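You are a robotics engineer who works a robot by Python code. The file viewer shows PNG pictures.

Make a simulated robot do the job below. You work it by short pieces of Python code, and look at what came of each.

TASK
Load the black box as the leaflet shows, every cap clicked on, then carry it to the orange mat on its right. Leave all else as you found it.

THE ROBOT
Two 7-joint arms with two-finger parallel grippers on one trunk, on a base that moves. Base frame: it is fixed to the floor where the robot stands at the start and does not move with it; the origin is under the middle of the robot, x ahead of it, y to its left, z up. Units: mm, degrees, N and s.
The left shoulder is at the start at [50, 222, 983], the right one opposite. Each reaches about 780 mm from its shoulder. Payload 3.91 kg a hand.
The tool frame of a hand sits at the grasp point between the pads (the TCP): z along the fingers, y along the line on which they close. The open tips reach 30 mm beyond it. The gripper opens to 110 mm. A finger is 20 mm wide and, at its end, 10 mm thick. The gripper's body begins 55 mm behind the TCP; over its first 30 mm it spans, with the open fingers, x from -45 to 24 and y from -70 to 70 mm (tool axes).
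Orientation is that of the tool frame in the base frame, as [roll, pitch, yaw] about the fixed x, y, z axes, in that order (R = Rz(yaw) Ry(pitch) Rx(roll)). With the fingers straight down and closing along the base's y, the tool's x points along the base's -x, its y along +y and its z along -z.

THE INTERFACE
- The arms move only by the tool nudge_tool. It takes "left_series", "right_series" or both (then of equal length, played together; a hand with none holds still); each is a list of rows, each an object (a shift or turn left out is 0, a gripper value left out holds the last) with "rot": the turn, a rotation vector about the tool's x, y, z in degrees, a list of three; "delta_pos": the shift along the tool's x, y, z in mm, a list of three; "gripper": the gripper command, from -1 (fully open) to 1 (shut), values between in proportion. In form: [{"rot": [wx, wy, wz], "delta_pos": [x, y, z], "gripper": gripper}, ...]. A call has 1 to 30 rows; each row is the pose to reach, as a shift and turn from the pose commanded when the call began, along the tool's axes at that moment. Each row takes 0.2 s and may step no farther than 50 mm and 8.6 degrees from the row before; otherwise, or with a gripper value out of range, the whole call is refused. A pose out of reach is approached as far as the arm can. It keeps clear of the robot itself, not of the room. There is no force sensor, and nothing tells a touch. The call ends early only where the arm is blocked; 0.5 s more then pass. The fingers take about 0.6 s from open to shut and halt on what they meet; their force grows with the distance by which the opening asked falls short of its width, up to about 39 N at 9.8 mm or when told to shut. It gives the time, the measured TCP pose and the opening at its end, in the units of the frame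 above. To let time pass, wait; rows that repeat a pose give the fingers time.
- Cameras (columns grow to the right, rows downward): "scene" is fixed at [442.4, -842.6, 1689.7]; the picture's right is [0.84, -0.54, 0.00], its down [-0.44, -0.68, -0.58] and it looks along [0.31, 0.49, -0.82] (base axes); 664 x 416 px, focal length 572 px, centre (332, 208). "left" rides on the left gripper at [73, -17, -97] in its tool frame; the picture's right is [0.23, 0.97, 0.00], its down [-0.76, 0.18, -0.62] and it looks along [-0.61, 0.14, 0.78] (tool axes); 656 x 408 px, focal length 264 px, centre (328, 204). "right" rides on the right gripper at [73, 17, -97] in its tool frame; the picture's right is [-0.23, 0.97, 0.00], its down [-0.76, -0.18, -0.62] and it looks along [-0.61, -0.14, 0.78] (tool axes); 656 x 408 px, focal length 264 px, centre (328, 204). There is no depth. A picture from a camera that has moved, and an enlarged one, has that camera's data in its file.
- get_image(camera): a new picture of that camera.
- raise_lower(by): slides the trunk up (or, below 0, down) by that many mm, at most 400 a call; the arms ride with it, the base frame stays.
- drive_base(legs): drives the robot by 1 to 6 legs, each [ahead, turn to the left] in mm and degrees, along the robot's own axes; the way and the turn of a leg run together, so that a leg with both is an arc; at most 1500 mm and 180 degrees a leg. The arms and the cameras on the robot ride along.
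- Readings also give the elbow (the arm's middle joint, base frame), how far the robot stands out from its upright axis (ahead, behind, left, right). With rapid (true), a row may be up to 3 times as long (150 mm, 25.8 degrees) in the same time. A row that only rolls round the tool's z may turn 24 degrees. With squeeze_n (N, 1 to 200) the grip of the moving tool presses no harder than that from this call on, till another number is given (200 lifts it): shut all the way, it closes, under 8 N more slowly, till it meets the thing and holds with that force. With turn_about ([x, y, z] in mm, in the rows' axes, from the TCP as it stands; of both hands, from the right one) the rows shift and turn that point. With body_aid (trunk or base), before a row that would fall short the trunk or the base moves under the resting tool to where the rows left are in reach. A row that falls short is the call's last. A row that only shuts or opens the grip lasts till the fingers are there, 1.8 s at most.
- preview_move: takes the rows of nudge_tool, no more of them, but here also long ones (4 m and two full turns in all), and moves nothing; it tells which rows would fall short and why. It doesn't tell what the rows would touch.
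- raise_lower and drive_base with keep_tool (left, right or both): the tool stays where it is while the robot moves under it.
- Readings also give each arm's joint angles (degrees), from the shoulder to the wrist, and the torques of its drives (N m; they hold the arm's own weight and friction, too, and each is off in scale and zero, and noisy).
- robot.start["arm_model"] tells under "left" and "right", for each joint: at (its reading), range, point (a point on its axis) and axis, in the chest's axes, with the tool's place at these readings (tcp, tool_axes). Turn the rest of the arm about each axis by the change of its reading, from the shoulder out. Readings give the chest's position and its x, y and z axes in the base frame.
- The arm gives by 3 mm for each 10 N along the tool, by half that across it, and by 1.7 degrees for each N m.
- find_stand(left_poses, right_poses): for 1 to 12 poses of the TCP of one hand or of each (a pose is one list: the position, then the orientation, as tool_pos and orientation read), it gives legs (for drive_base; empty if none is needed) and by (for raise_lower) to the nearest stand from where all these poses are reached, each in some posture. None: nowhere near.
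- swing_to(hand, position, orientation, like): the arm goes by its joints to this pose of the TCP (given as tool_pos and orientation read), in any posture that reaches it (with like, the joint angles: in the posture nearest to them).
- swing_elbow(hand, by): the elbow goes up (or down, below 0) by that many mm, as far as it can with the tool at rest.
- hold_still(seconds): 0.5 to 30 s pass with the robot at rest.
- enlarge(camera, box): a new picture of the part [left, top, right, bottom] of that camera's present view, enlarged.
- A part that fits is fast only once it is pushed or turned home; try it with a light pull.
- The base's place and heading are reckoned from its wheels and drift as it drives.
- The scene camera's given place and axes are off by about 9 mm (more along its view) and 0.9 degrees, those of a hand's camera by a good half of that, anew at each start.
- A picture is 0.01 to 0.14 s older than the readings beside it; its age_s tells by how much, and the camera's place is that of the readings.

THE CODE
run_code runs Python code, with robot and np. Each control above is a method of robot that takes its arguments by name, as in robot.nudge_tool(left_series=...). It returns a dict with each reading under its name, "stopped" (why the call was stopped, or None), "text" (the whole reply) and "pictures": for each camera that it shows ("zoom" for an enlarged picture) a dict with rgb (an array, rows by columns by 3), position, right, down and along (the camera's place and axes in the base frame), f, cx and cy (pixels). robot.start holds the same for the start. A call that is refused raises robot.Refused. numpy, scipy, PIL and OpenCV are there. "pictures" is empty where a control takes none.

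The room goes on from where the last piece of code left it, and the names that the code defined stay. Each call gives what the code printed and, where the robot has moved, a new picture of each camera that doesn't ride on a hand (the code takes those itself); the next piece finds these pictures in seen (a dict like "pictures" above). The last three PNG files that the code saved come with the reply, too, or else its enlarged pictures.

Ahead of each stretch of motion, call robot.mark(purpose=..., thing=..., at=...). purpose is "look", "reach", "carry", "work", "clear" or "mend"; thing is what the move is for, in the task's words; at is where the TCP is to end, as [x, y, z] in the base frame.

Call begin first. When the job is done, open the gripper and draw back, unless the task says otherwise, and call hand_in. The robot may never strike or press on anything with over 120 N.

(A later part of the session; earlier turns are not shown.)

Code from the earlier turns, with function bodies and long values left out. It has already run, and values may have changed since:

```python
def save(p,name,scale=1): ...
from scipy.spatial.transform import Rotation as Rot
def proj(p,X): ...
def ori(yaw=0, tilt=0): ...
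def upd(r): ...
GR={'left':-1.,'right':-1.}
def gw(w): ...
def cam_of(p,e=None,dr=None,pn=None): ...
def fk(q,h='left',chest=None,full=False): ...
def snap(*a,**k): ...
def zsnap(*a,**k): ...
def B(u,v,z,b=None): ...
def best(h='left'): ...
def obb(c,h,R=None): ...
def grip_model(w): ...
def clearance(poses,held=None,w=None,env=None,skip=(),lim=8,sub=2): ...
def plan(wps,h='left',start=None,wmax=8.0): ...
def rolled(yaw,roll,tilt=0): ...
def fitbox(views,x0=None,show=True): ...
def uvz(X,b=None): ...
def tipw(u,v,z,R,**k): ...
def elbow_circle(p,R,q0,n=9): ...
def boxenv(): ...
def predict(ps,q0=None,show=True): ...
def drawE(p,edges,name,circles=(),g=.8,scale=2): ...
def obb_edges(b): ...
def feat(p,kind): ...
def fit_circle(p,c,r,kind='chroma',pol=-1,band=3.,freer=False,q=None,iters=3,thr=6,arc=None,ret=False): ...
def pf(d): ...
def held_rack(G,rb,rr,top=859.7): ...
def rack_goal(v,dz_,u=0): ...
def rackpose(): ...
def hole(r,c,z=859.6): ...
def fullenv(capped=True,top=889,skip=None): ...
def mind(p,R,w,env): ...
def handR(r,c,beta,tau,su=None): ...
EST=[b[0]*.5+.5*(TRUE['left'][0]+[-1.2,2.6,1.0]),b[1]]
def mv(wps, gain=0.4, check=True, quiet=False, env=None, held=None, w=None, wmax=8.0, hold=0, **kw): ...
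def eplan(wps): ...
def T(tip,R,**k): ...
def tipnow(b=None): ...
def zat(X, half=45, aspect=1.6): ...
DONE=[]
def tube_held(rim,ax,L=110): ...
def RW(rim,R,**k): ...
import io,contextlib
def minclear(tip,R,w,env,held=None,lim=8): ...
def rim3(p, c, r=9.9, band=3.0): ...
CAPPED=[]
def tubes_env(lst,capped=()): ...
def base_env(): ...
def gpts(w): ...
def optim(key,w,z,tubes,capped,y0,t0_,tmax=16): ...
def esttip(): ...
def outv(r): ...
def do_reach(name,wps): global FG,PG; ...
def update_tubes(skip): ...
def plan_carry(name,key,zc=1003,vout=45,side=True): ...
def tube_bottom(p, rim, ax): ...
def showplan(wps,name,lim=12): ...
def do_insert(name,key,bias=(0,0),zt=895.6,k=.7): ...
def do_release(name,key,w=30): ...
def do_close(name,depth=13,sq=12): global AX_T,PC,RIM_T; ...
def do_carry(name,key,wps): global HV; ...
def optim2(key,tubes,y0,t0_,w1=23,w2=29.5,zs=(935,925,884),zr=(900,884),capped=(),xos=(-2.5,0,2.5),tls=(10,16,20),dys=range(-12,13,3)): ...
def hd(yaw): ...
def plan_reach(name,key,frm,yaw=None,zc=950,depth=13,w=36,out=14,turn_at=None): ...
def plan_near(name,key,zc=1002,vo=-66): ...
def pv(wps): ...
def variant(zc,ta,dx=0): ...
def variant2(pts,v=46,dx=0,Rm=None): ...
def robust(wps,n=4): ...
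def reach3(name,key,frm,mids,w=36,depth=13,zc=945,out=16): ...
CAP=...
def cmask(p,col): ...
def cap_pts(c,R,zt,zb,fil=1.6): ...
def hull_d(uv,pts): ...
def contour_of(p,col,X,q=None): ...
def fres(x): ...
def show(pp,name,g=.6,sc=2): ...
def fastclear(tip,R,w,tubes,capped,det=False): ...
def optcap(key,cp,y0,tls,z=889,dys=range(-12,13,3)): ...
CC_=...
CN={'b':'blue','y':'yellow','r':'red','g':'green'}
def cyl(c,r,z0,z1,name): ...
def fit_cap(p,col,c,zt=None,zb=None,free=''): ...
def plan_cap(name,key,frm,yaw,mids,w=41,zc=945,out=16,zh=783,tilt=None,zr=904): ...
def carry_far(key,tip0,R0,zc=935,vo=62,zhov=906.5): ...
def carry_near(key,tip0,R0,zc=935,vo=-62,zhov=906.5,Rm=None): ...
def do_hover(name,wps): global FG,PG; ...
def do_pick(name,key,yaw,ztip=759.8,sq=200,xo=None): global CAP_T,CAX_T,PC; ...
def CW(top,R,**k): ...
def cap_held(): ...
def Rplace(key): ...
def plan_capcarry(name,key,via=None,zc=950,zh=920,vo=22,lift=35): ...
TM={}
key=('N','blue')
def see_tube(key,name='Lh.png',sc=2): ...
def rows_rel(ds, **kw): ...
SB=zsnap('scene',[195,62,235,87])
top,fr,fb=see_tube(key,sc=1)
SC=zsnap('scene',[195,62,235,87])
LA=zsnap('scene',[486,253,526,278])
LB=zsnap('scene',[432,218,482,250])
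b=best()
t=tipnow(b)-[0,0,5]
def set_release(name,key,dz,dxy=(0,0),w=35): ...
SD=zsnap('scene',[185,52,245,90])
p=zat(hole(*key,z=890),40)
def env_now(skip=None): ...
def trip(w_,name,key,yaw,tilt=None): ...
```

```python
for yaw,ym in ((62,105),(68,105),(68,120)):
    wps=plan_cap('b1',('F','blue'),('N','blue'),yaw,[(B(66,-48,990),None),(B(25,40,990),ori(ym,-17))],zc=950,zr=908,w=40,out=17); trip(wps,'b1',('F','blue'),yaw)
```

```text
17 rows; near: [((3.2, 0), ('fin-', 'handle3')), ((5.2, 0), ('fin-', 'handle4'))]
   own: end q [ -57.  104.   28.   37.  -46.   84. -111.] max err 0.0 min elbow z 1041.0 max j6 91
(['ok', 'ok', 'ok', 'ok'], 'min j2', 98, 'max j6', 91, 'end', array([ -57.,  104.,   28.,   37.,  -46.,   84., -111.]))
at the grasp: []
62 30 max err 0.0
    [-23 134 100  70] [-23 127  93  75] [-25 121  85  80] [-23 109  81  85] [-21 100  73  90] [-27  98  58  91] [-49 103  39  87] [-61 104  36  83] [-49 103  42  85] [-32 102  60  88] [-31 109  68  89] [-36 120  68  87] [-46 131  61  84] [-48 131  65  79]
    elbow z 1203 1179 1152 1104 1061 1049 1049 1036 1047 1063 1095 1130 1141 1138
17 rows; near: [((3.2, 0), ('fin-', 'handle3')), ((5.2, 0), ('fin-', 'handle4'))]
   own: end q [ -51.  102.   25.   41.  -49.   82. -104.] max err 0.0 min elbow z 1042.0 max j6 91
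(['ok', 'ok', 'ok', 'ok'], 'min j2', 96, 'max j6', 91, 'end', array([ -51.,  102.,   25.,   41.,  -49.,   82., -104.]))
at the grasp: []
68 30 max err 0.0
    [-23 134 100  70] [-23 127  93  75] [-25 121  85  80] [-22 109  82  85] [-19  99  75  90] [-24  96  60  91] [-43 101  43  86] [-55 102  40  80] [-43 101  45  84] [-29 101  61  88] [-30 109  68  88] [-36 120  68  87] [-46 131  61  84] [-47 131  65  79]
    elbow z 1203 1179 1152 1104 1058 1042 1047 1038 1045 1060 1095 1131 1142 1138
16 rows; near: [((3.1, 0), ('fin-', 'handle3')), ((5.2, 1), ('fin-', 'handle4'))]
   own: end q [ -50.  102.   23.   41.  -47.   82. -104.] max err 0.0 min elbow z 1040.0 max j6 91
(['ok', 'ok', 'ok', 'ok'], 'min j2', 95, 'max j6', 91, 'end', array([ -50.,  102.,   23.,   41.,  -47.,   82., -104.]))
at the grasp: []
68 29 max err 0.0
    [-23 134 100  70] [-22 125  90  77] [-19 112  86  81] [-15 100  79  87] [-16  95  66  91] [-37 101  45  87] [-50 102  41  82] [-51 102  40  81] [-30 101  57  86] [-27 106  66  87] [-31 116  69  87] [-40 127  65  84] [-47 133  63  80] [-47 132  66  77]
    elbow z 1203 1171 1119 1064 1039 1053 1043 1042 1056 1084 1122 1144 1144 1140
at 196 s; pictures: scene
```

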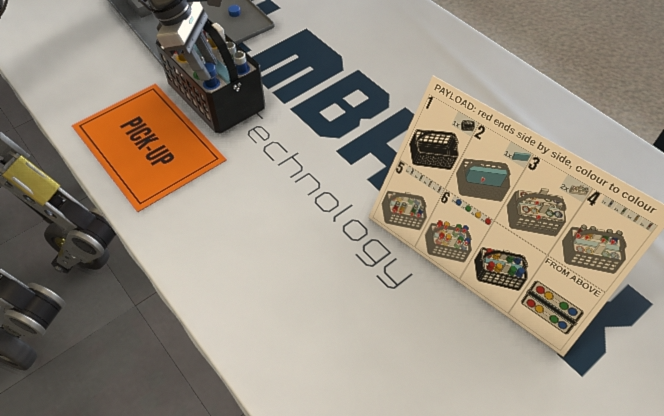

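```python
wps=plan_cap('b1',('F','blue'),('N','blue'),68,[(B(66,-48,990),None),(B(25,40,990),ori(110,-17))],zc=950,zr=908,w=40,out=17)
wps[0]['p']+=outv('N')*1.5
do_hover('b1',wps)
_=zsnap('scene',[125,0,285,100],'Sg.png',scale=1)
```

```text
17 rows; near: [((3.1, 0), ('fin-', 'handle3')), ((5.2, 1), ('fin-', 'handle4'))]
   own: end q [ -51.  102.   24.   41.  -48.   82. -104.] max err 0.0 min elbow z 1042.0 max j6 91
(['ok', 'ok', 'ok', 'ok'], 'min j2', 96, 'max j6', 91, 'end', array([ -51.,  102.,   24.,   41.,  -48.,   82., -104.]))
at the grasp: []
t 199.3 at [925.5 372.9 810. ] err [-1.   0.6 -1.9] [0.4 0.2 0.2] w 39.6 q [ -51  102   23   41  -47   82 -104] elbow z 1040.1
tip [922.4 365.4 781.1] cap {'c': array([925.27219644, 366.48169249, 769.7       ]), 'r': 14.85, 'h': 15.4, 'n': '73/83'} was [924.  366.1]
{'c': array([925.27259789, 366.48212824, 769.71137003]), 'r': 14.85, 'h': 15.4, 'n': '73/83'}
at 199 s; pictures: scene, Lg.png, Sg.png
```

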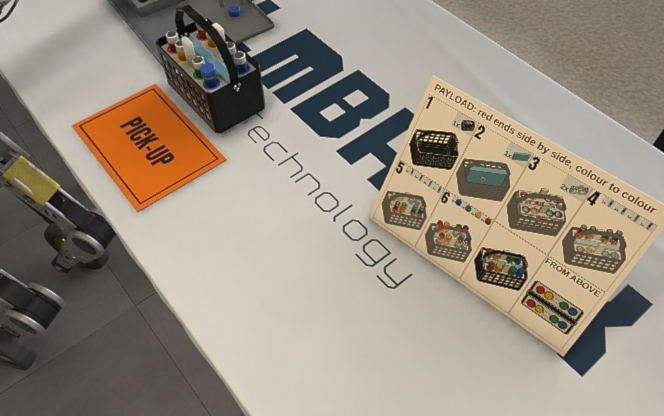

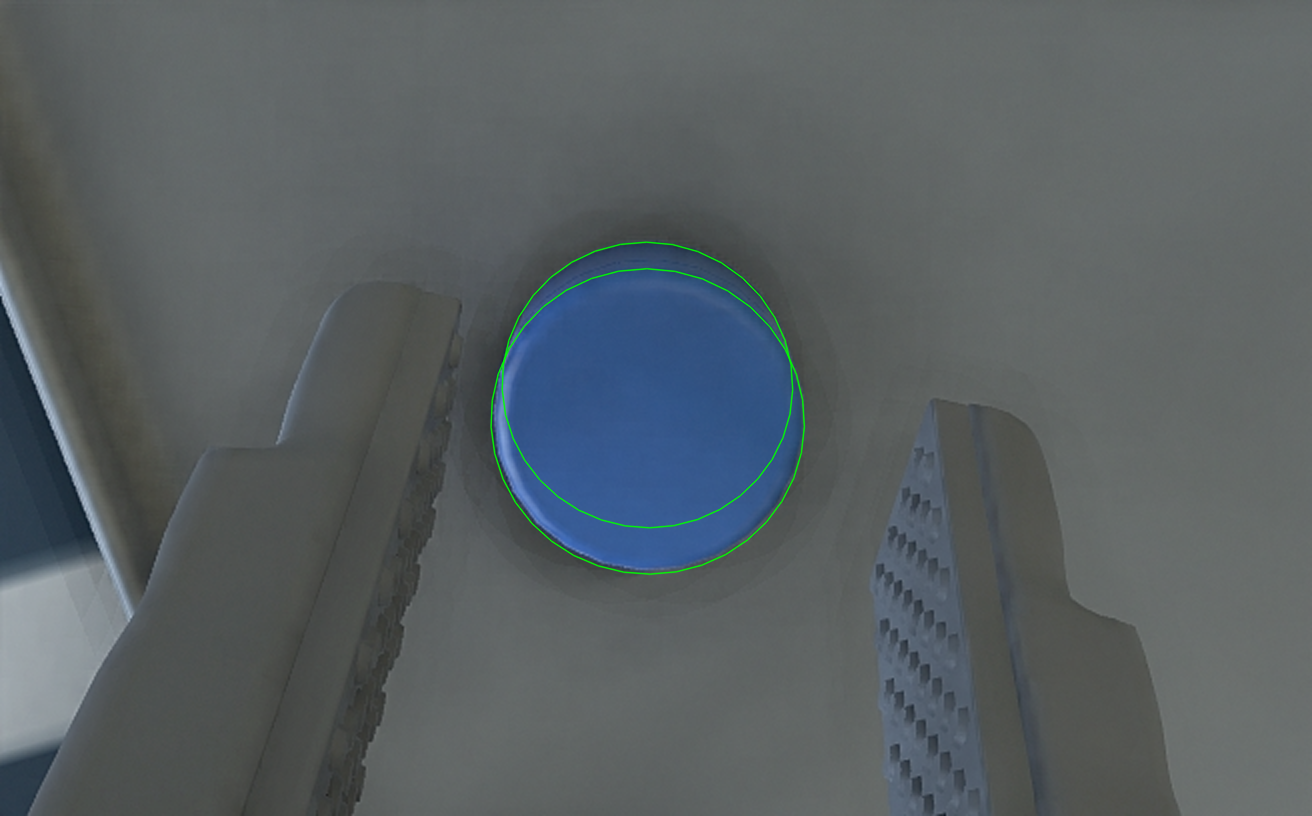

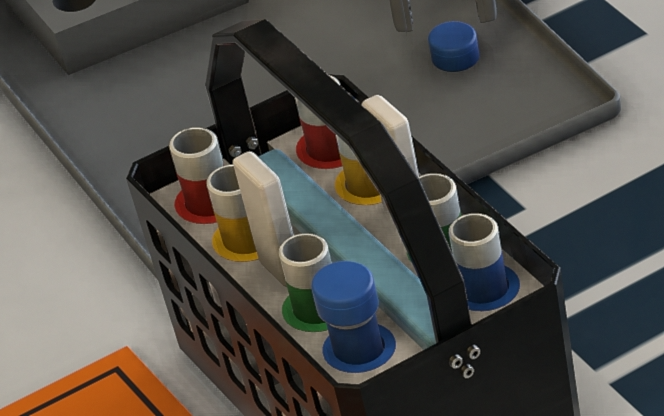

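```python
key=('F','blue')
do_pick('b1',key,68,ztip=759.5)
def plan_capcarry(name,key,via=None,zc=950,zh=918.5,vo=22,lift=35,short=.7):
    H=TM.get(key,hole(*key))+outv(key[0])*short; uh=uvz(H); Rh=Rplace(key); c0=EST[0]+EST[1].apply(CAP_T); s_=1 if key[0]=='F' else -1
    w_=[CW(c0+[0,0,lift],EST[1],v=25,r=15)]
    for P,Rm in via or []: w_.append(CW(P,Rm or Rh,v=46,r=50))
    w_+=[CW(B(uh[0]-2,uh[1]+s_*vo,zc),Rh,v=42,r=14),CW([H[0],H[1],zh+12],Rh,v=18,r=6),CW([H[0],H[1],zh],Rh,v=9)]
    ps=eplan(w_); clearance(ps,cap_held(),28.5,env=env_now(name),lim=9,skip=[('held|tip','tray'),('held','tube'+key[0]+key[1])],sub=3); predict(ps); print(robust(w_))
    print(*[np.round(uvz(q[0]+q[1].apply(CAP_T))).astype(int) for q in ps])
    return w_
TM[key]=np.array([795.4,54.5,859.6])
wps=plan_capcarry('b1',key,via=[(B(-70,85,952),None)])
```

```text
down: tip [926.6 364.  760.2] cap {'c': array([925.66294058, 366.62552768, 769.7       ]), 'r': 14.85, 'h': 15.4, 'n': '63/84'} in tool [ 0.57  1.87 20.33]
t 201.1 w 28.9 None shift [-1.9  0.8  0. ] tip [924.5 364.7 760.2] cap {'c': array([925.49281932, 366.95806124, 769.7       ]), 'r': 14.85, 'h': 15.4, 'n': '76/93'} CAP_T [ 0.25 -0.04 20.22] EST-meas [-1.4  0.8 -0.1]
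14 rows; near: [((6.1, 12), ('fin+', 'handle4')), ((6.8, 12), ('fin+', 'handle3'))]
   own: end q [-47. 132.  34.  65. -41.  78. -70.] max err 0.0 min elbow z 1042.0 max j6 92
(['ok', 'ok', 'ok', 'ok'], 'min j2', 100, 'max j6', 92, 'end', array([-47., 132.,  34.,  65., -41.,  78., -70.]))
[-226  200  784] [-219  196  810] [-191  175  837] [-163  154  864] [-134  133  891] [-106  112  918] [-74  92 941] [-36  80 951] [  4  72 951] [ 44  65 950] [ 70  54 944] [ 71  41 932] [ 72  39 923] [ 72  39 918]
at 201 s; pictures: scene, Lg.png
```

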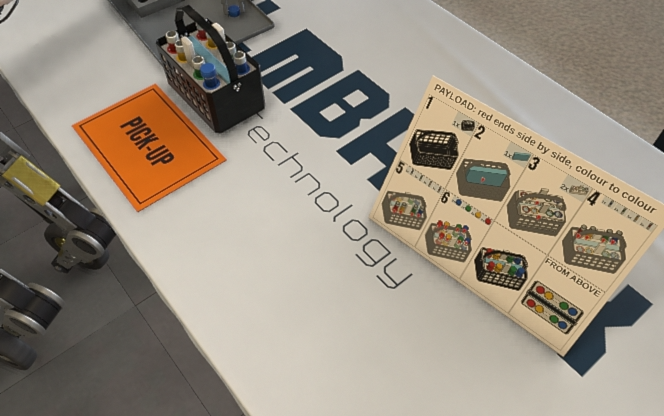

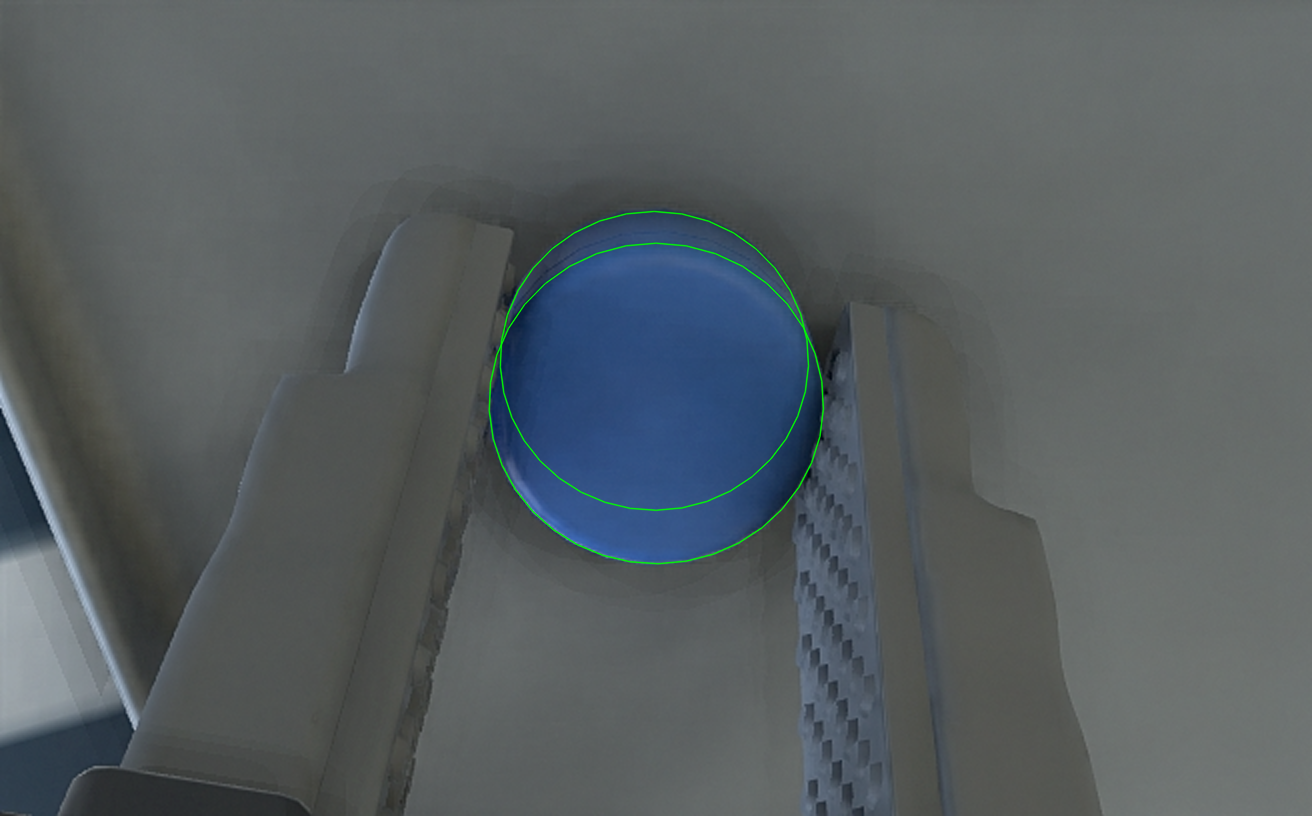

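```python
def do_capcarry(name,key,wps):
    global top,fr,fb
    robot.mark(purpose='carry',thing=CN[name[0]]+' cap',at=list(wps[-1]['p']-[0,0,17]))
    b=mv(wps,gain=.3); top,fr,fb=see_tube(key)
do_capcarry('b1',key,wps)
_=zsnap('scene',[200,40,280,90],'Sg.png',scale=1)
```

```text
t 204.3 at [799.2  60.2 938.4] err [-0.1  0.9  0.6] [-0.   0.3  0. ] w 28.9 q [-48 131  36  65 -43  79 -69] elbow z 1138.1
cap top [795.9  55.4 919.1] ring (array([795.1,  55.6, 859.6]), 47) band (array([794.4,  55.4, 881.5]), 46) EST top [796.   54.8 918.7]
at 204 s; pictures: scene, Lh.png, Sg.png
```

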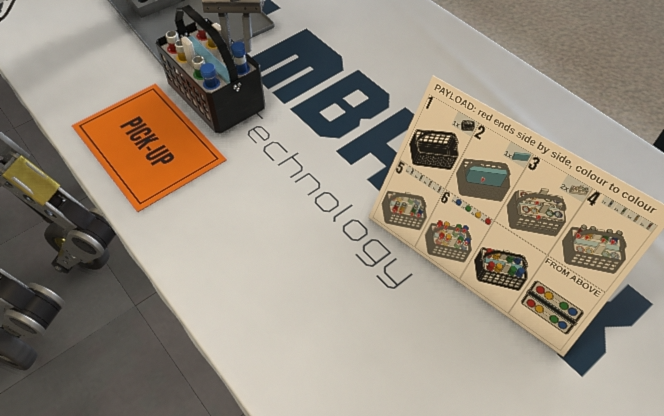

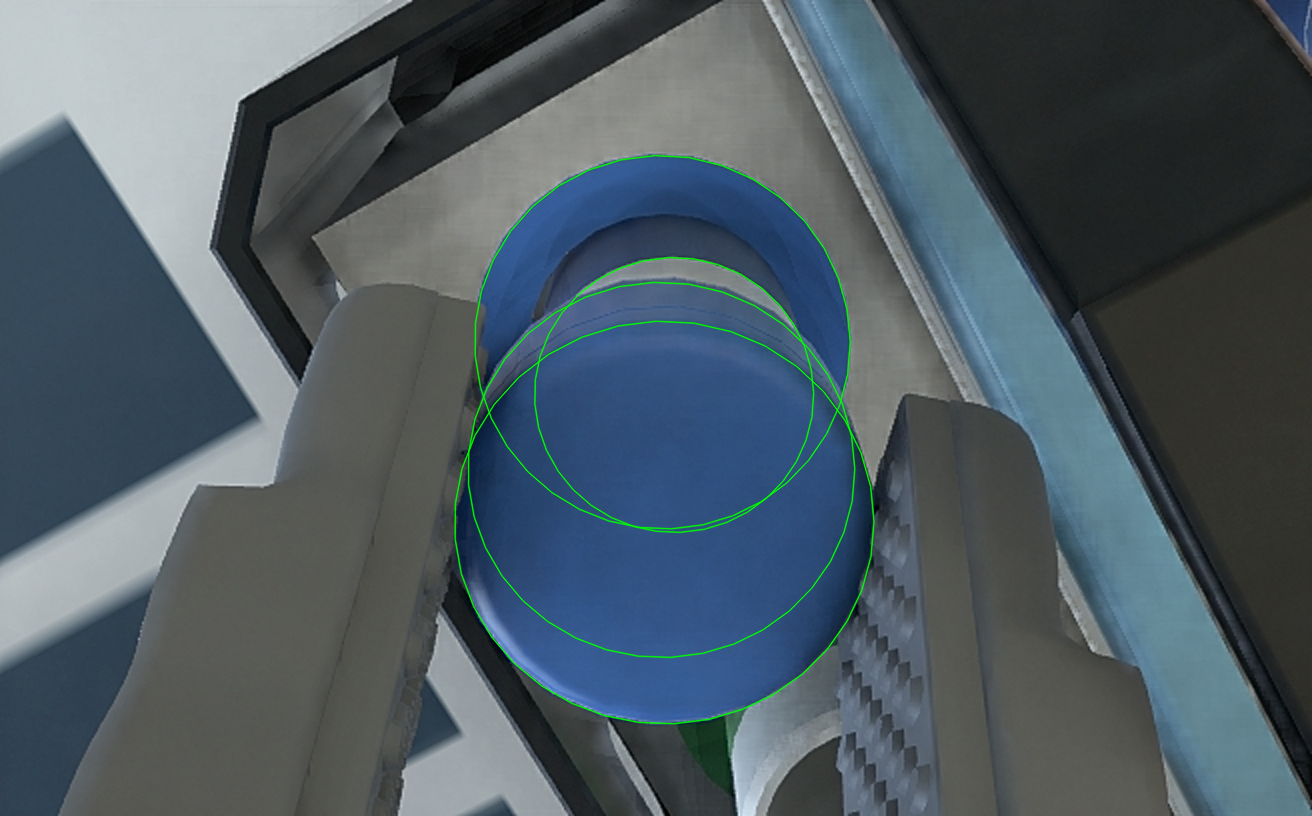

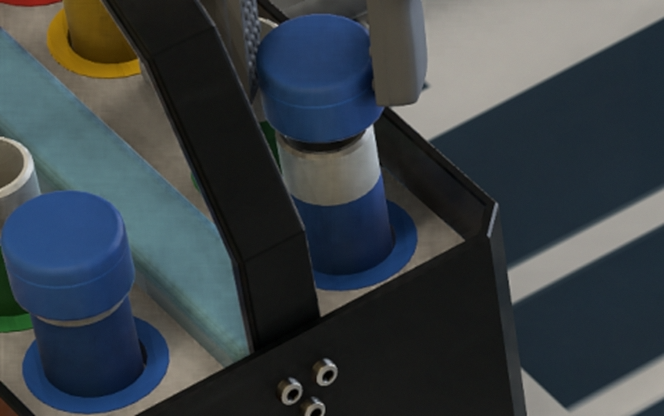

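```python
def sz(key,z=890,h=12.5):
    uv=proj(cam_of(SCN) if False else SCN,hole(*key,z=z))+SOFF; x0=np.clip(uv[0]-1.6*h,0,664); y0=np.clip(uv[1]-h,0,416)
    return zsnap('scene',[float(x0),float(y0),float(x0+3.2*h),float(y0+2*h)])
SCN=snap('scene'); print(proj(SCN,hole('N','blue',z=890))); SOFF=np.array([210.5,74])-proj(SCN,hole('N','blue',z=890))
def slip_on(name,key,tube_xy,k=.9,zt=904.8):
    d=(np.array(tube_xy)-top[:2])*k; dz=zt-top[2]; gap=top[2]-15.4-896.5
    robot.mark(purpose='carry',thing=CN[name[0]]+' cap',at=list(EST[0]+[*d,dz]))
    z0=top[2]; r=rows_rel([[*d,-max(gap-3,0)],[*d,-gap-1.5],[*d,dz]])
    b=best(); t_=b[0]+b[1].apply(CAP_T); print('corr',d.round(1),'sank',round(z0-t_[2],1),'of',round(-dz,1))
    return t_
def press(name,key,t_,over=10,dxy=(0,0)):
    global SB
    dz=901.6-t_[2]-over
    robot.mark(purpose='work',thing=CN[name[0]]+' cap',at=list(EST[0]+[*dxy,dz]))
    r=rows_rel([[*dxy,dz*.5],[*dxy,dz]]); SB=sz(key); b=best(); return b[0]+b[1].apply(CAP_T)
t_=slip_on('b1',key,(794.3,55.3))
if t_[2]<906.8:
    t2=press('b1',key,t_)
    save(SB,'Sg.png',1)
else: save(sz(key),'Sg.png',1)
p=zat(hole(*key,z=890),36); save(p,'Li.png',1)
```

```text
[210.65765403  75.42997884]
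t 205.3 top [795.7  53.6 903.8] EST top [794.6  54.7 904.4] w 28.9 tq [11.74, 5.91, 4.85, -2.26, 0.16, -0.27, 0.05] rot [-0.   0.2 -0.1]
corr [-1.4 -0.1] sank 15.3 of 14.3
t 205.9 top [793.6  54.3 900.7] EST top [794.6  54.7 892.2] w 28.9 tq [5.84, 3.9, 1.2, 0.17, -0.46, -0.34, 0.05] rot [-0.4  0.  -0.1]
at 206 s; pictures: scene, Sg.png, Li.png
```

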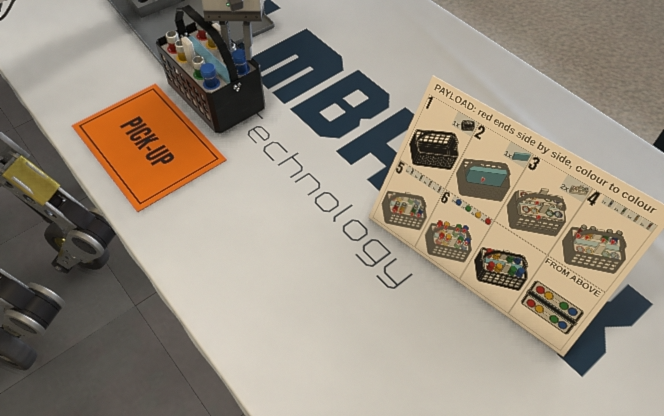

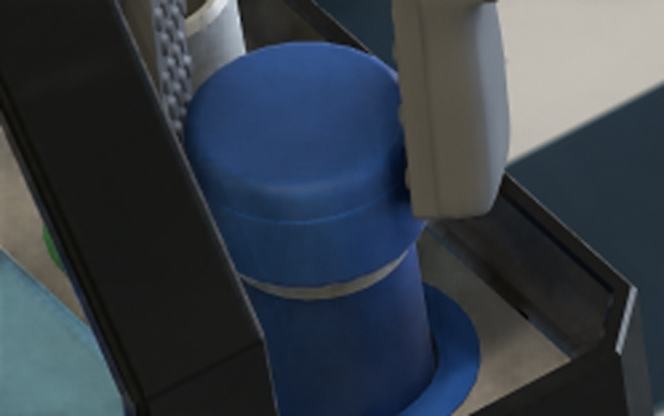

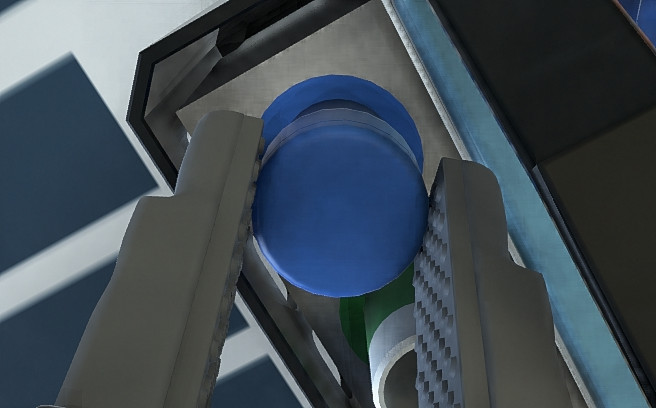

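```python
def pull(name,key,t2,up=5.):
    global SC
    tE=EST[0]+EST[1].apply(CAP_T); dz=901.6+up+(DOFF)-tE[2]
    robot.mark(purpose='work',thing=CN[name[0]]+' cap',at=list(EST[0]+[0,0,dz]))
    r=rows_rel([[0,0,dz*.55],[0,0,dz]]); SC=sz(key); save(dict(SB,rgb=np.concatenate([SB['rgb'],SC['rgb']],1)),'Sg.png',1)
    b=best(); return b[0]+b[1].apply(CAP_T)
DOFF=.5
t3=pull('b1',key,t2)
```

```text
t 206.6 top [794.8  55.  906.6] EST top [794.6  54.7 907.1] w 28.9 tq [12.74, 5.38, 4.73, -2.67, 0.14, -0.06, 0.01] rot [-0.1  0.1 -0.1]
at 207 s; pictures: scene, Sg.png
```

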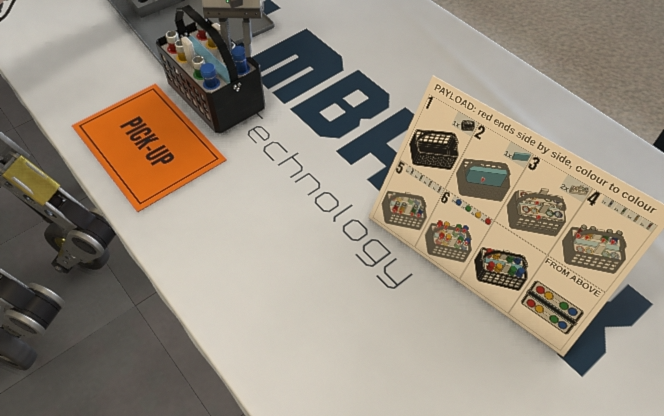

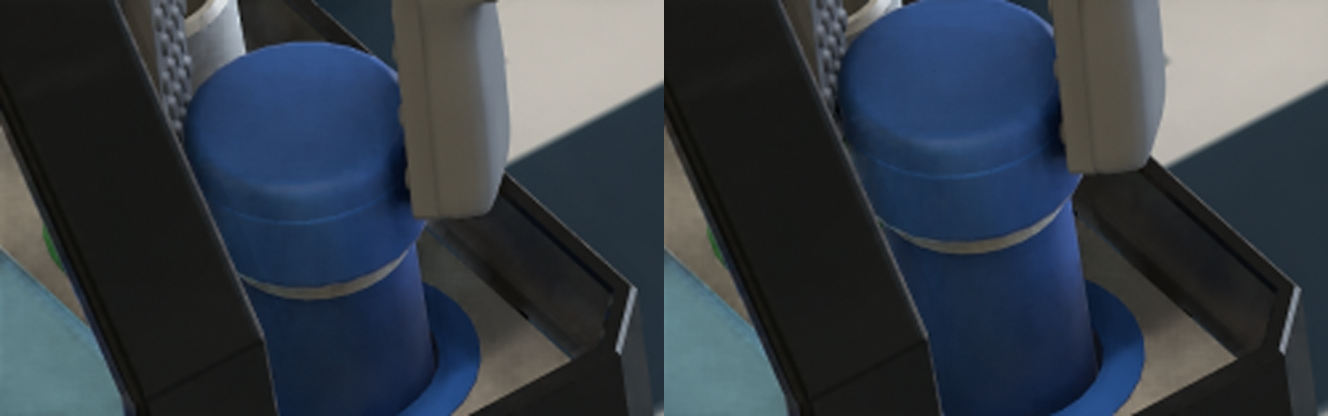

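```python
set_release('b1',key,901.3-t3[2],w=35)
for yaw in (63,85,110):
    wps=plan_cap('y0',('F','yellow'),('F','blue'),yaw,[(B(-70,70,948),None)],zc=946,zr=908,w=40); trip(wps,'y0',('F','yellow'),yaw)
```

```text
t 207.2 w 34.9 None tip [793.5  54.2 892.9] EST tip [793.2  52.7 892.4]
16 rows; near: [((4.0, 0), ('fin+', 'handle3')), ((4.2, 0), ('fin+', 'handle4')), ((7.9, 15), ('tip+', 'stand'))]
   own: end q [ -30.   79.   52.   38.  -99.  104. -119.] max err 0.0 min elbow z 971.0 max j6 115
(['ok', 'ok', 'ok', 'ok'], 'min j2', 78, 'max j6', 115, 'end', array([ -30.,   79.,   52.,   38.,  -99.,  104., -119.]))
at the grasp: [(7.5, ('tip+', 'stand')), (8.3, ('fin+', 'stand'))]
63 29 max err 0.0
    [-43 128  63  86] [-27 114  73  91] [ -9  98  76 101] [-11  82  72 115] [-27  78  61 115] [-29  79  43 111] [-28  79  38 105] [-29  78  39 105] [-29  75  60 112] [-27  78  73 112] [-26  88  79 108] [-30 100  80  99] [-35 105  83  91] [-36 104  86  88]
    elbow z 1145 1123 1059 982 970 976 970 969 957 970 1011 1065 1080 1073
16 rows; near: [((4.0, 0), ('fin+', 'handle3')), ((4.2, 0), ('fin+', 'handle4')), ((7.1, 15), ('tip+', 'stand'))]
   own: end q [ -27.   70.   65.   50. -110.  106.  -95.] max err 0.0 min elbow z 935.0 max j6 115
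(['ok', 'ok', 'ok', 'ok'], 'min j2', 70, 'max j6', 115, 'end', array([ -27.,   70.,   65.,   50., -110.,  106.,  -95.]))
at the grasp: [(4.3, ('fin+', 'stand')), (6.8, ('tip+', 'stand'))]
85 29 max err 0.0
    [-43 128  63  86] [-26 114  73  91] [ -5  96  77 101] [-13  79  75 115] [-27  73  67 114] [-29  72  54 111] [-28  70  50 106] [-29  70  51 106] [-27  70  67 112] [-23  75  77 113] [-22  86  80 108] [-27 101  80  98] [-32 106  83  89] [-33 104  86  87]
    elbow z 1145 1123 1051 968 950 946 936 935 935 954 1004 1069 1085 1078
16 rows; near: [((4.0, 0), ('fin+', 'handle3')), ((4.2, 0), ('fin+', 'handle4')), ((5.4, 15), ('tip+', 'stand'))]
   own: end q [ -26.   62.   72.   63. -117.  105.  -68.] max err 0.0 min elbow z 903.0 max j6 115
(['ok', 'ok', 'ok', 'ok'], 'min j2', 62, 'max j6', 115, 'end', array([ -26.,   62.,   72.,   63., -117.,  105.,  -68.]))
at the grasp: [(-1.0, ('fin+', 'stand')), (3.3, ('tip+', 'stand'))]
110 29 max err 0.0
    [-43 128  63  86] [-26 114  73  91] [ -2  94  79 102] [-13  75  80 115] [-23  68  75 114] [-25  65  66 110] [-26  62  63 105] [-25  62  63 105] [-23  65  74 112] [-18  71  81 114] [-15  84  82 108] [-22 102  80  96] [-28 108  83  88] [-29 106  86  85]
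    elbow z 1145 1122 1039 953 925 913 901 900 909 935 994 1076 1095 1087
at 207 s; pictures: scene
```

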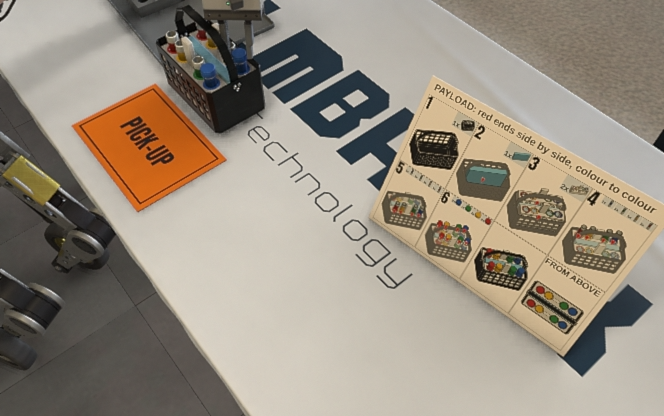

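```python
def quiet_plan(*a,**k):
    with contextlib.redirect_stdout(io.StringIO()): return plan_cap(*a,**k)
def raw_cap(name,key,frm,yaw,mids,w=40,zc=946,out=16,zh=783,tilt=None,zr=908):
    Rg=ori(yaw,CC_[key][1] if tilt is None else tilt); c=np.r_[CAP[name],0]+hd(yaw)*CC_[key][2]; t=esttip(); R0=EST[1]; o=outv(frm[0])
    w_=[T(np.r_[t[:2],zr]+o*1.2,R0,v=25,r=6),T(np.r_[t[:2],zc]+o*out,R0,v=32,r=12)]
    for P,Rm in mids: w_.append(T(P,Rm or R0,v=46,r=40))
    last=w_[-1]['p']; dr=last[:2]-c[:2]; dr/=np.linalg.norm(dr)
    return w_+[T([*(c[:2]+dr*14),zh+45],Rg,w=w,v=46,r=30),T([c[0],c[1],zh+16],Rg,v=28,r=10),T([c[0],c[1],zh],Rg,v=16)]
def score(w_):
    ps=eplan(w_); tr=predict(ps,show=False); ez=[fk(q,full=True)[2][3][2] for q,e in tr]
    return len(ps),'err',round(max(e for q,e in tr),1),'min j2',round(min(q[1] for q,e in tr)),'min elbow',round(min(ez)),'end',tr[-1][0].round().astype(int)
for u,v in ((-70,55),(-140,50),(-200,55)):
    for ym,tl in ((60,-16),(60,-5),(60,5),(35,-16)):
        w_=raw_cap('y0',('F','yellow'),('F','blue'),60,[(B(u,v,950),ori(ym,tl))]); print((u,v,ym,tl),*score(w_))
```

```text
(-70, 55, 60, -16) 16 err 0.0 min j2 78 min elbow 972 end [ -33   81   51   37  -94  103 -123]
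(-70, 55, 60, -5) 16 err 0.0 min j2 77 min elbow 970 end [ -32   81   50   37  -95  104 -123]
(-70, 55, 60, 5) 16 err 0.0 min j2 96 min elbow 1033 end [  40   97  -64   37  -54   91 -126]
(-70, 55, 35, -16) 16 err 0.0 min j2 79 min elbow 977 end [ -33   81   51   37  -94  103 -123]
(-140, 50, 60, -16) 16 err 0.0 min j2 78 min elbow 984 end [ -55   83   61   37  -83  100 -123]
(-140, 50, 60, -5) 16 err 0.0 min j2 78 min elbow 991 end [ -64   83   66   37  -79   98 -123]
(-140, 50, 60, 5) 16 err 0.0 min j2 96 min elbow 1030 end [  46   96  -68   37  -56   91 -126]
(-140, 50, 35, -16) 16 err 0.0 min j2 96 min elbow 1034 end [  39   97  -63   37  -54   90 -127]
(-200, 55, 60, -16) 16 err 4.9 min j2 77 min elbow 995 end [ -66   84   67   37  -78   98 -123]
(-200, 55, 60, -5) 16 err 14.4 min j2 76 min elbow 994 end [ -66   84   67   37  -78   98 -123]
(-200, 55, 60, 5) 16 err 0.0 min j2 96 min elbow 1028 end [  52   96  -71   37  -58   92 -126]
(-200, 55, 35, -16) 16 err 19.9 min j2 79 min elbow 998 end [ -66   84   67   37  -78   98 -123]
at 207 s; pictures: none, as the robot has not moved
```

```python
for mids,yaw in (([(B(-140,50,950),ori(60,5))],60),([(B(-70,70,948),None)],60),([(B(-90,62,950),None)],58),([(B(-140,50,950),ori(60,8))],70)):
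    w_=raw_cap('y0',('F','yellow'),('F','blue'),yaw,mids); print(robust(w_)); trip(w_,'y0',('F','yellow'),yaw)
```

```text
(['ok', 'ok', 'ok', 'ok'], 'min j2', 96, 'max j6', 106, 'end', array([  46.,   96.,  -68.,   37.,  -56.,   91., -126.]))
60 29 max err 0.0
    [-41 129  66  85] [-21 119  83  91] [  7 104  94 105] [ 41 108  88  96] [ 46 109  72  90] [ 47 101  44  95] [47 96 37 91] [46 96 37 90] [ 48 104  58  90] [ 48 103  72  93] [ 48  94  79 103] [ 64  77  80 115] [ 65  72  83 112] [ 61  74  86 108]
    elbow z 1152 1147 1090 1084 1081 1047 1030 1030 1057 1060 1034 996 985 983
(['ok', 'ok', 'ok', 'ok'], 'min j2', 79, 'max j6', 115, 'end', array([ -30.,   80.,   50.,   37.,  -96.,  104., -123.]))
60 29 max err 0.0
    [-43 128  63  86] [-26 114  73  91] [ -9  98  75 101] [-11  82  71 115] [-28  79  60 115] [-29  80  41 111] [-28  80  37 104] [-29  80  38 104] [-30  76  59 112] [-28  79  72 112] [-27  88  79 107] [-31 100  80  99] [-36 105  83  91] [-37 103  86  89]
    elbow z 1145 1122 1060 983 973 980 975 974 961 973 1012 1064 1079 1072
(['ok', 'ok', 'ok', 'ok'], 'min j2', 79, 'max j6', 115, 'end', array([ -35.,   82.,   49.,   35.,  -91.,  103., -125.]))
58 29 max err 0.0
    [-42 128  64  85] [-24 113  76  91] [ -4  96  78 104] [-26  83  73 114] [-36  79  61 114] [-38  82  41 109] [-38  82  36 102] [-39  82  37 102] [-39  77  59 109] [-37  80  72 110] [-36  88  79 107] [-39  99  80 101] [-43 103  83  93] [-44 102  86  91]
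    elbow z 1146 1121 1049 990 978 988 987 985 971 981 1014 1056 1069 1062
(['ok', 'ok', 'ok', 'ok'], 'min j2', 98, 'max j6', 109, 'end', array([  51.,  100.,  -75.,   42.,  -53.,   87., -116.]))
70 29 max err 0.0
    [-41 129  66  85] [-21 120  83  91] [  6 106  95 104] [ 42 108  89  96] [ 48 111  75  88] [ 50 104  49  90] [ 51 100  42  87] [ 51 100  43  86] [ 51 105  61  87] [ 51 104  74  91] [ 51  95  79 102] [ 64  77  80 115] [ 65  72  83 112] [ 61  74  86 108]
    elbow z 1153 1152 1102 1084 1083 1054 1039 1038 1059 1061 1035 996 985 983
at 207 s; pictures: scene
```

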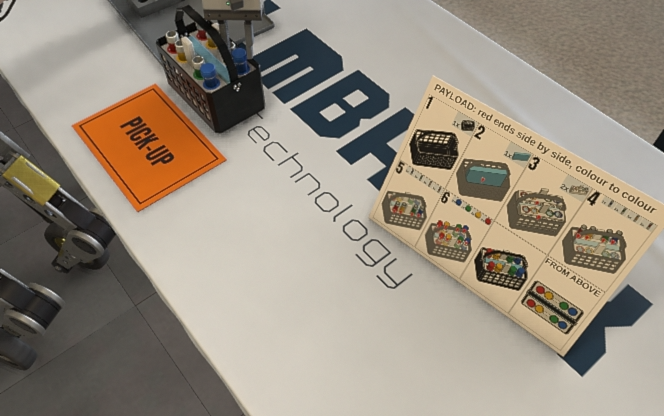

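```python
key=('F','yellow')
wps=raw_cap('y0',key,('F','blue'),60,[(B(-70,70,946),None)])
wz=clearance(eplan(wps),env=env_now(),lim=9,skip=[('tip','(tube|cap)Fblue')],sub=3)
do_hover('y0',wps)
_=zsnap('scene',[125,0,285,100],'Sg.png',scale=1)
```

```text
15 rows; near: [((5.0, 0), ('fin+', 'handle3')), ((5.2, 0), ('fin+', 'handle4')), ((8.3, 14), ('tip+', 'stand'))]
t 210.6 at [885.8 514.7 810.3] err [ 1.2  0.2 -1.4] [-0.1 -0.3 -0.2] w 39.7 q [ -24   80   49   37 -101  106 -123] elbow z 967.5
tip [881.5 507.  781.6] cap {'c': array([879.0505613 , 505.38457723, 769.7       ]), 'r': 14.85, 'h': 15.4, 'n': '82/87'} was [879.4 505.6]
{'c': array([879.06624151, 505.39834746, 769.72709405]), 'r': 15.01, 'h': 15.4, 'n': '85/87'}
at 211 s; pictures: scene, Lg.png, Sg.png
```

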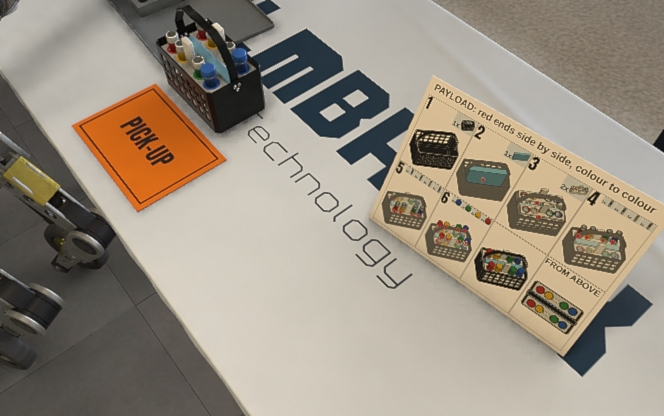

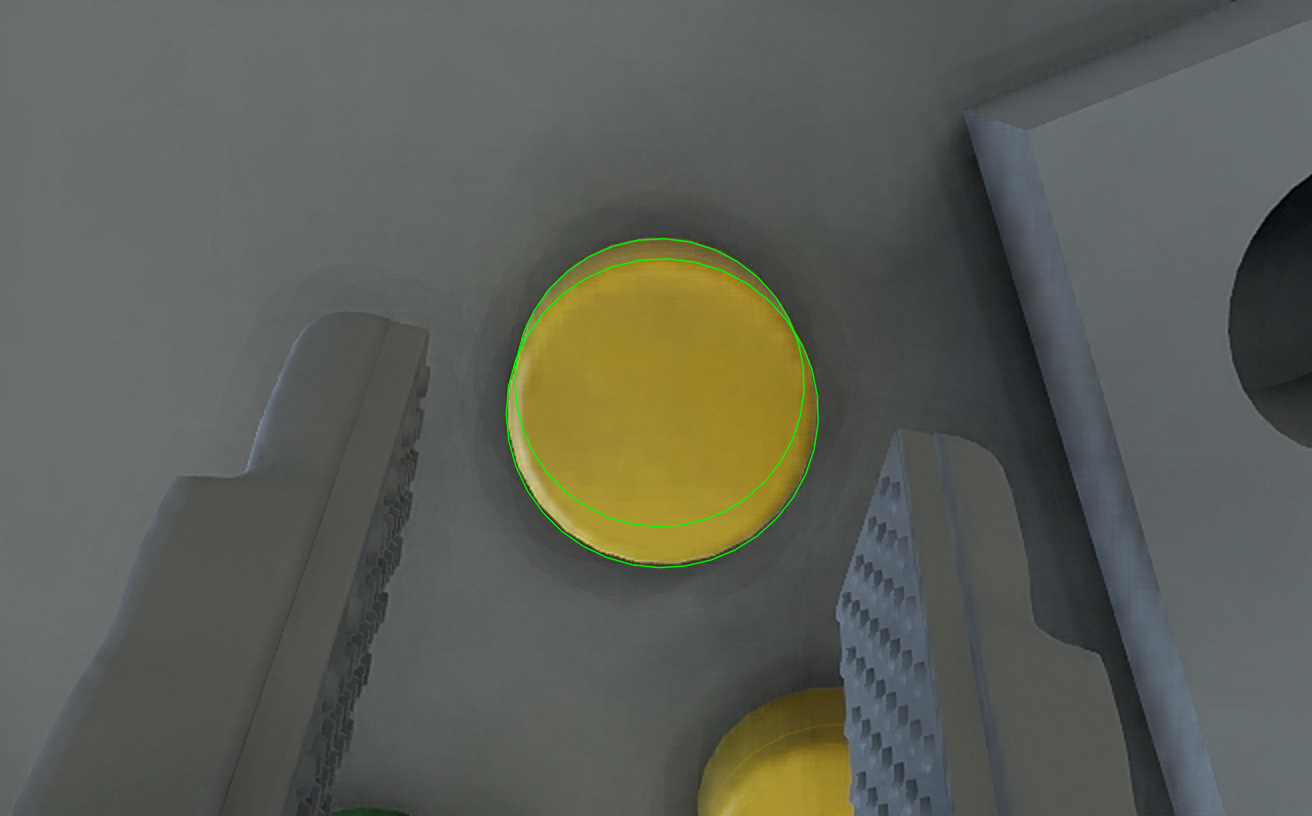

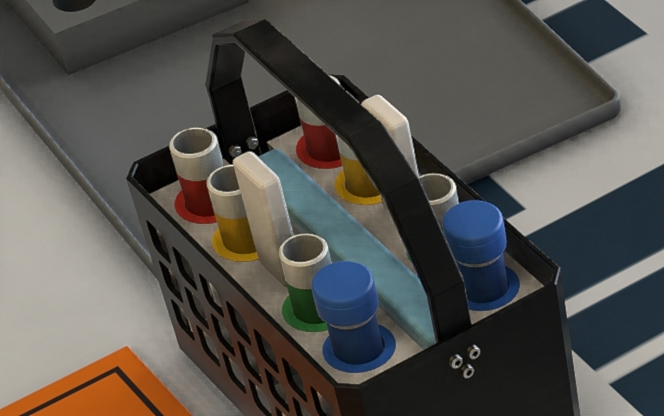

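```python
do_pick('y0',key,60,ztip=759.5)
TM[key]=np.array([783.0,160.6,859.6])
wps=plan_capcarry('y0',key,via=[(B(-130,75,945),None)],zc=946,lift=42)
```

```text
down: tip [880.9 507.6 759.2] cap {'c': array([878.69936914, 505.8097823 , 769.7       ]), 'r': 14.85, 'h': 15.4, 'n': '83/92'} in tool [ 5.57  0.98 20.73]
t 212.2 w 28.3 None shift [-0.  0. -0.] tip [880.2 507.1 759.2] cap {'c': array([879.0275656 , 505.07368667, 769.7       ]), 'r': 14.85, 'h': 15.4, 'n': '73/92'} CAP_T [ 5.34  0.02 20.62] EST-meas [-1.3 -0.3  0.8]
14 rows; near: [((6.1, 12), ('held0', 'rackFtab')), ((6.1, 12), ('held135', 'rackFtab')), ((6.5, 12), ('fin+', 'handle2')), ((7.0, 13), ('tip-', 'rackFtab')), ((8.0, 12), ('fin+', 'handle3')), ((8.8, 12), ('held90', 'rackFtab'))]
   own: end q [-40. 103.  51.  86. -67.  91. -55.] max err 0.0 min elbow z 958.0 max j6 115
(['ok', 'ok', 'ok', 'ok'], 'min j2', 76, 'max j6', 115, 'end', array([-40., 103.,  51.,  86., -67.,  91., -55.]))
[-367  169  785] [-365  168  809] [-332  155  832] [-296  141  852] [-259  126  873] [-222  112  893] [-186   97  914] [-148   83  933] [-109   72  944] [-69  65 946] [-38  55 942] [-36  41 932] [-35  38 923] [-35  38 918]
at 212 s; pictures: scene, Lg.png
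```

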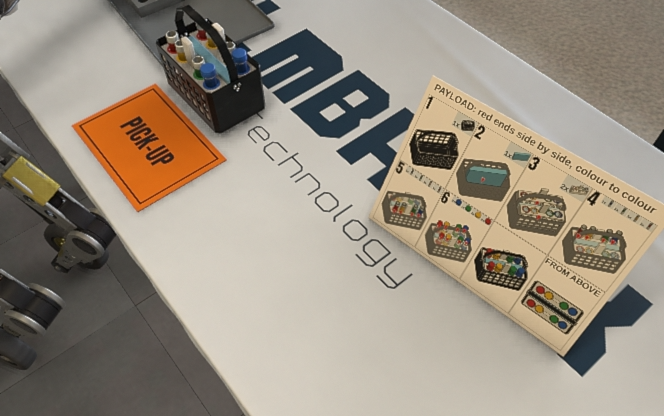

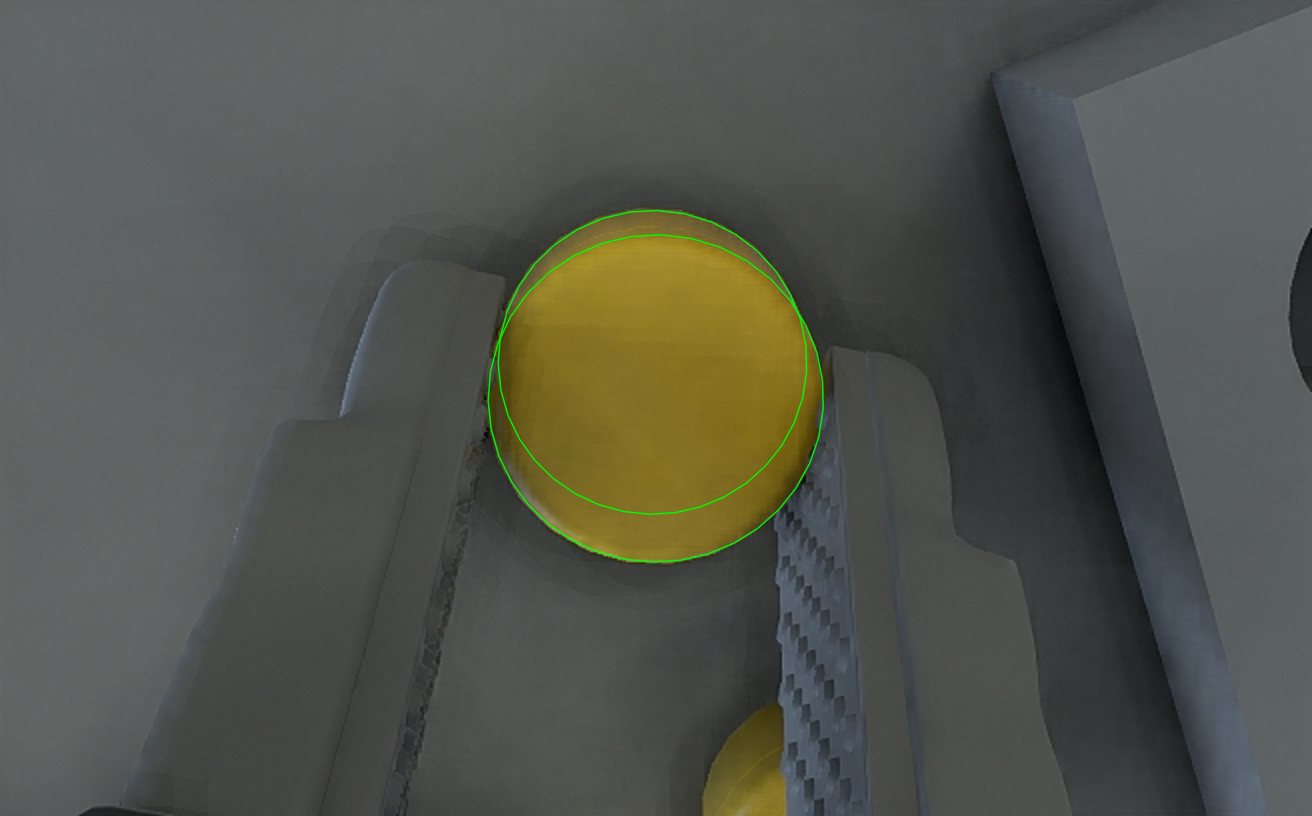

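```python
for w_ in wps[-2:]: w_['p']+=[0,.8,0]
do_capcarry('y0',key,wps)
save(sz(key,900,18),'Sg.png',1)
```

```text
t 215.4 at [791.4 171.9 938.6] err [2.6 0.5 1.9] [-0.  -0.2 -0.2] w 28.3 q [-36 104  45  85 -66  89 -56] elbow z 1070.8
cap top [786.4 162.  920.4] ring (array([784.2, 160.8, 859.6]), 40) band (array([784.8, 161.7, 881.5]), 36) EST top [784.5 161.6 919.1]
at 215 s; pictures: scene, Lh.png, Sg.png
```

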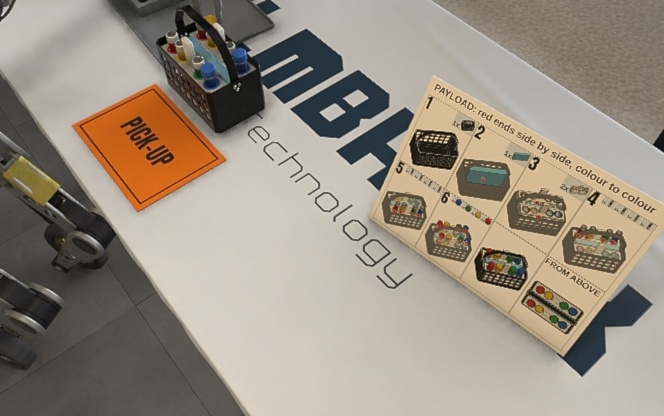

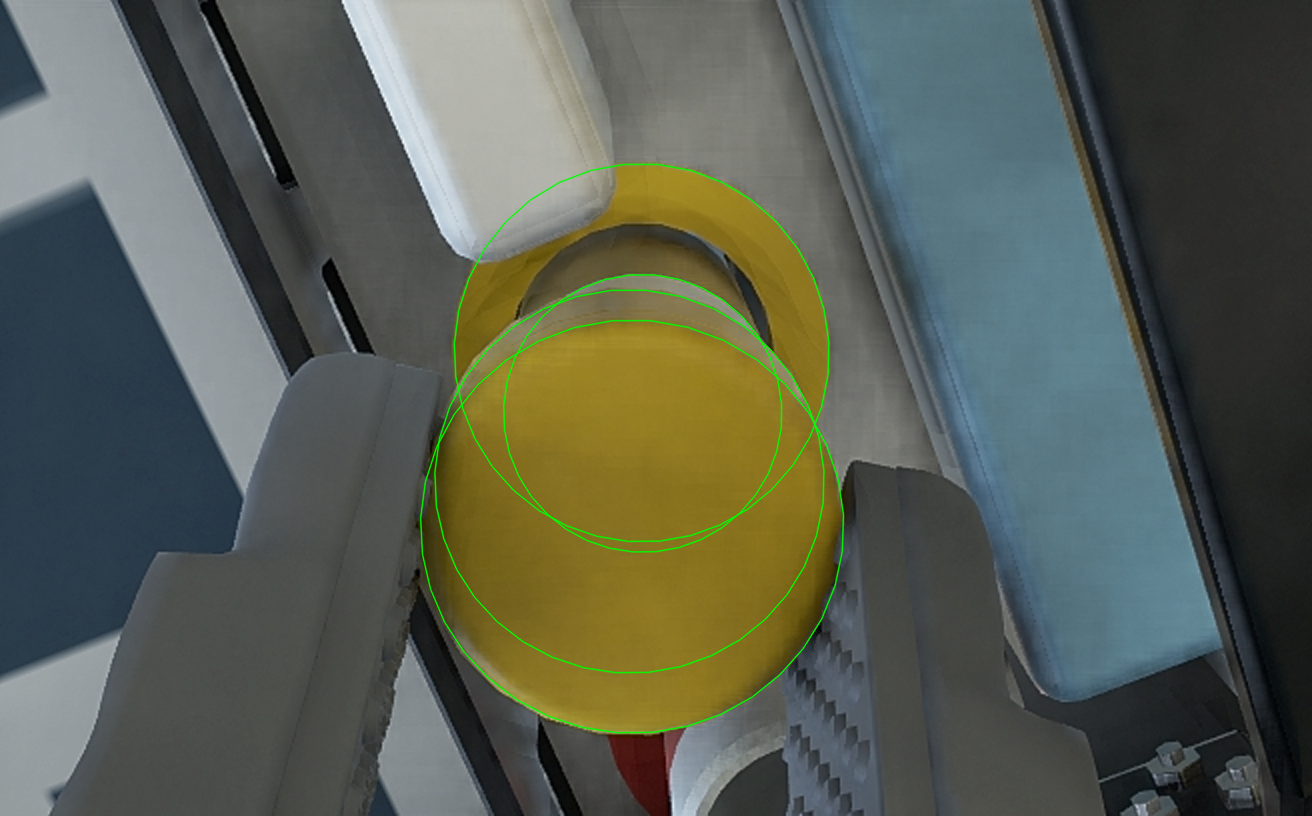

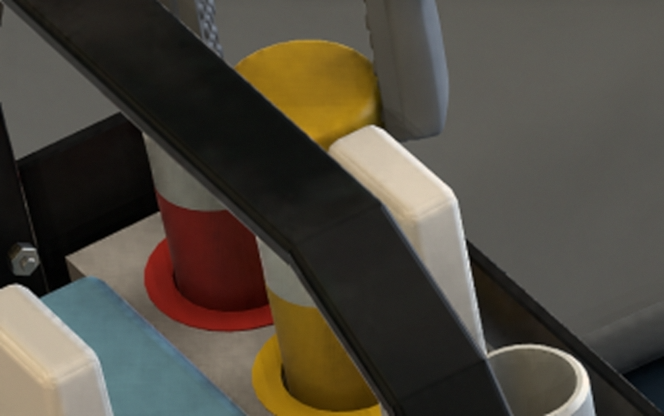

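```python
t_=slip_on('y0',key,(784.8,162.2))
if t_[2]<906.8:
    t2=press('y0',key,t_)
    save(SB,'Sg.png',1)
else: save(sz(key),'Sg.png',1)
p=zat(hole(*key,z=890),36); save(p,'Li.png',1)
```

```text
t 216.4 top [784.6 162.  903.3] EST top [783.1 161.8 903.5] w 28.3 tq [7.57, 9.43, 5.94, -0.85, 0.16, -0.24, 0.09] rot [ 0.  -0.1 -0.1]
corr [-1.4  0.2] sank 17.1 of 15.6
t 217.2 top [782.9 159.6 902. ] EST top [783.1 161.8 891.7] w 28.3 tq [1.32, 5.56, 0.31, 0.43, -1.03, -0.05, 0.0] rot [-0.7 -0.1 -0.2]
at 217 s; pictures: scene, Sg.png, Li.png
```

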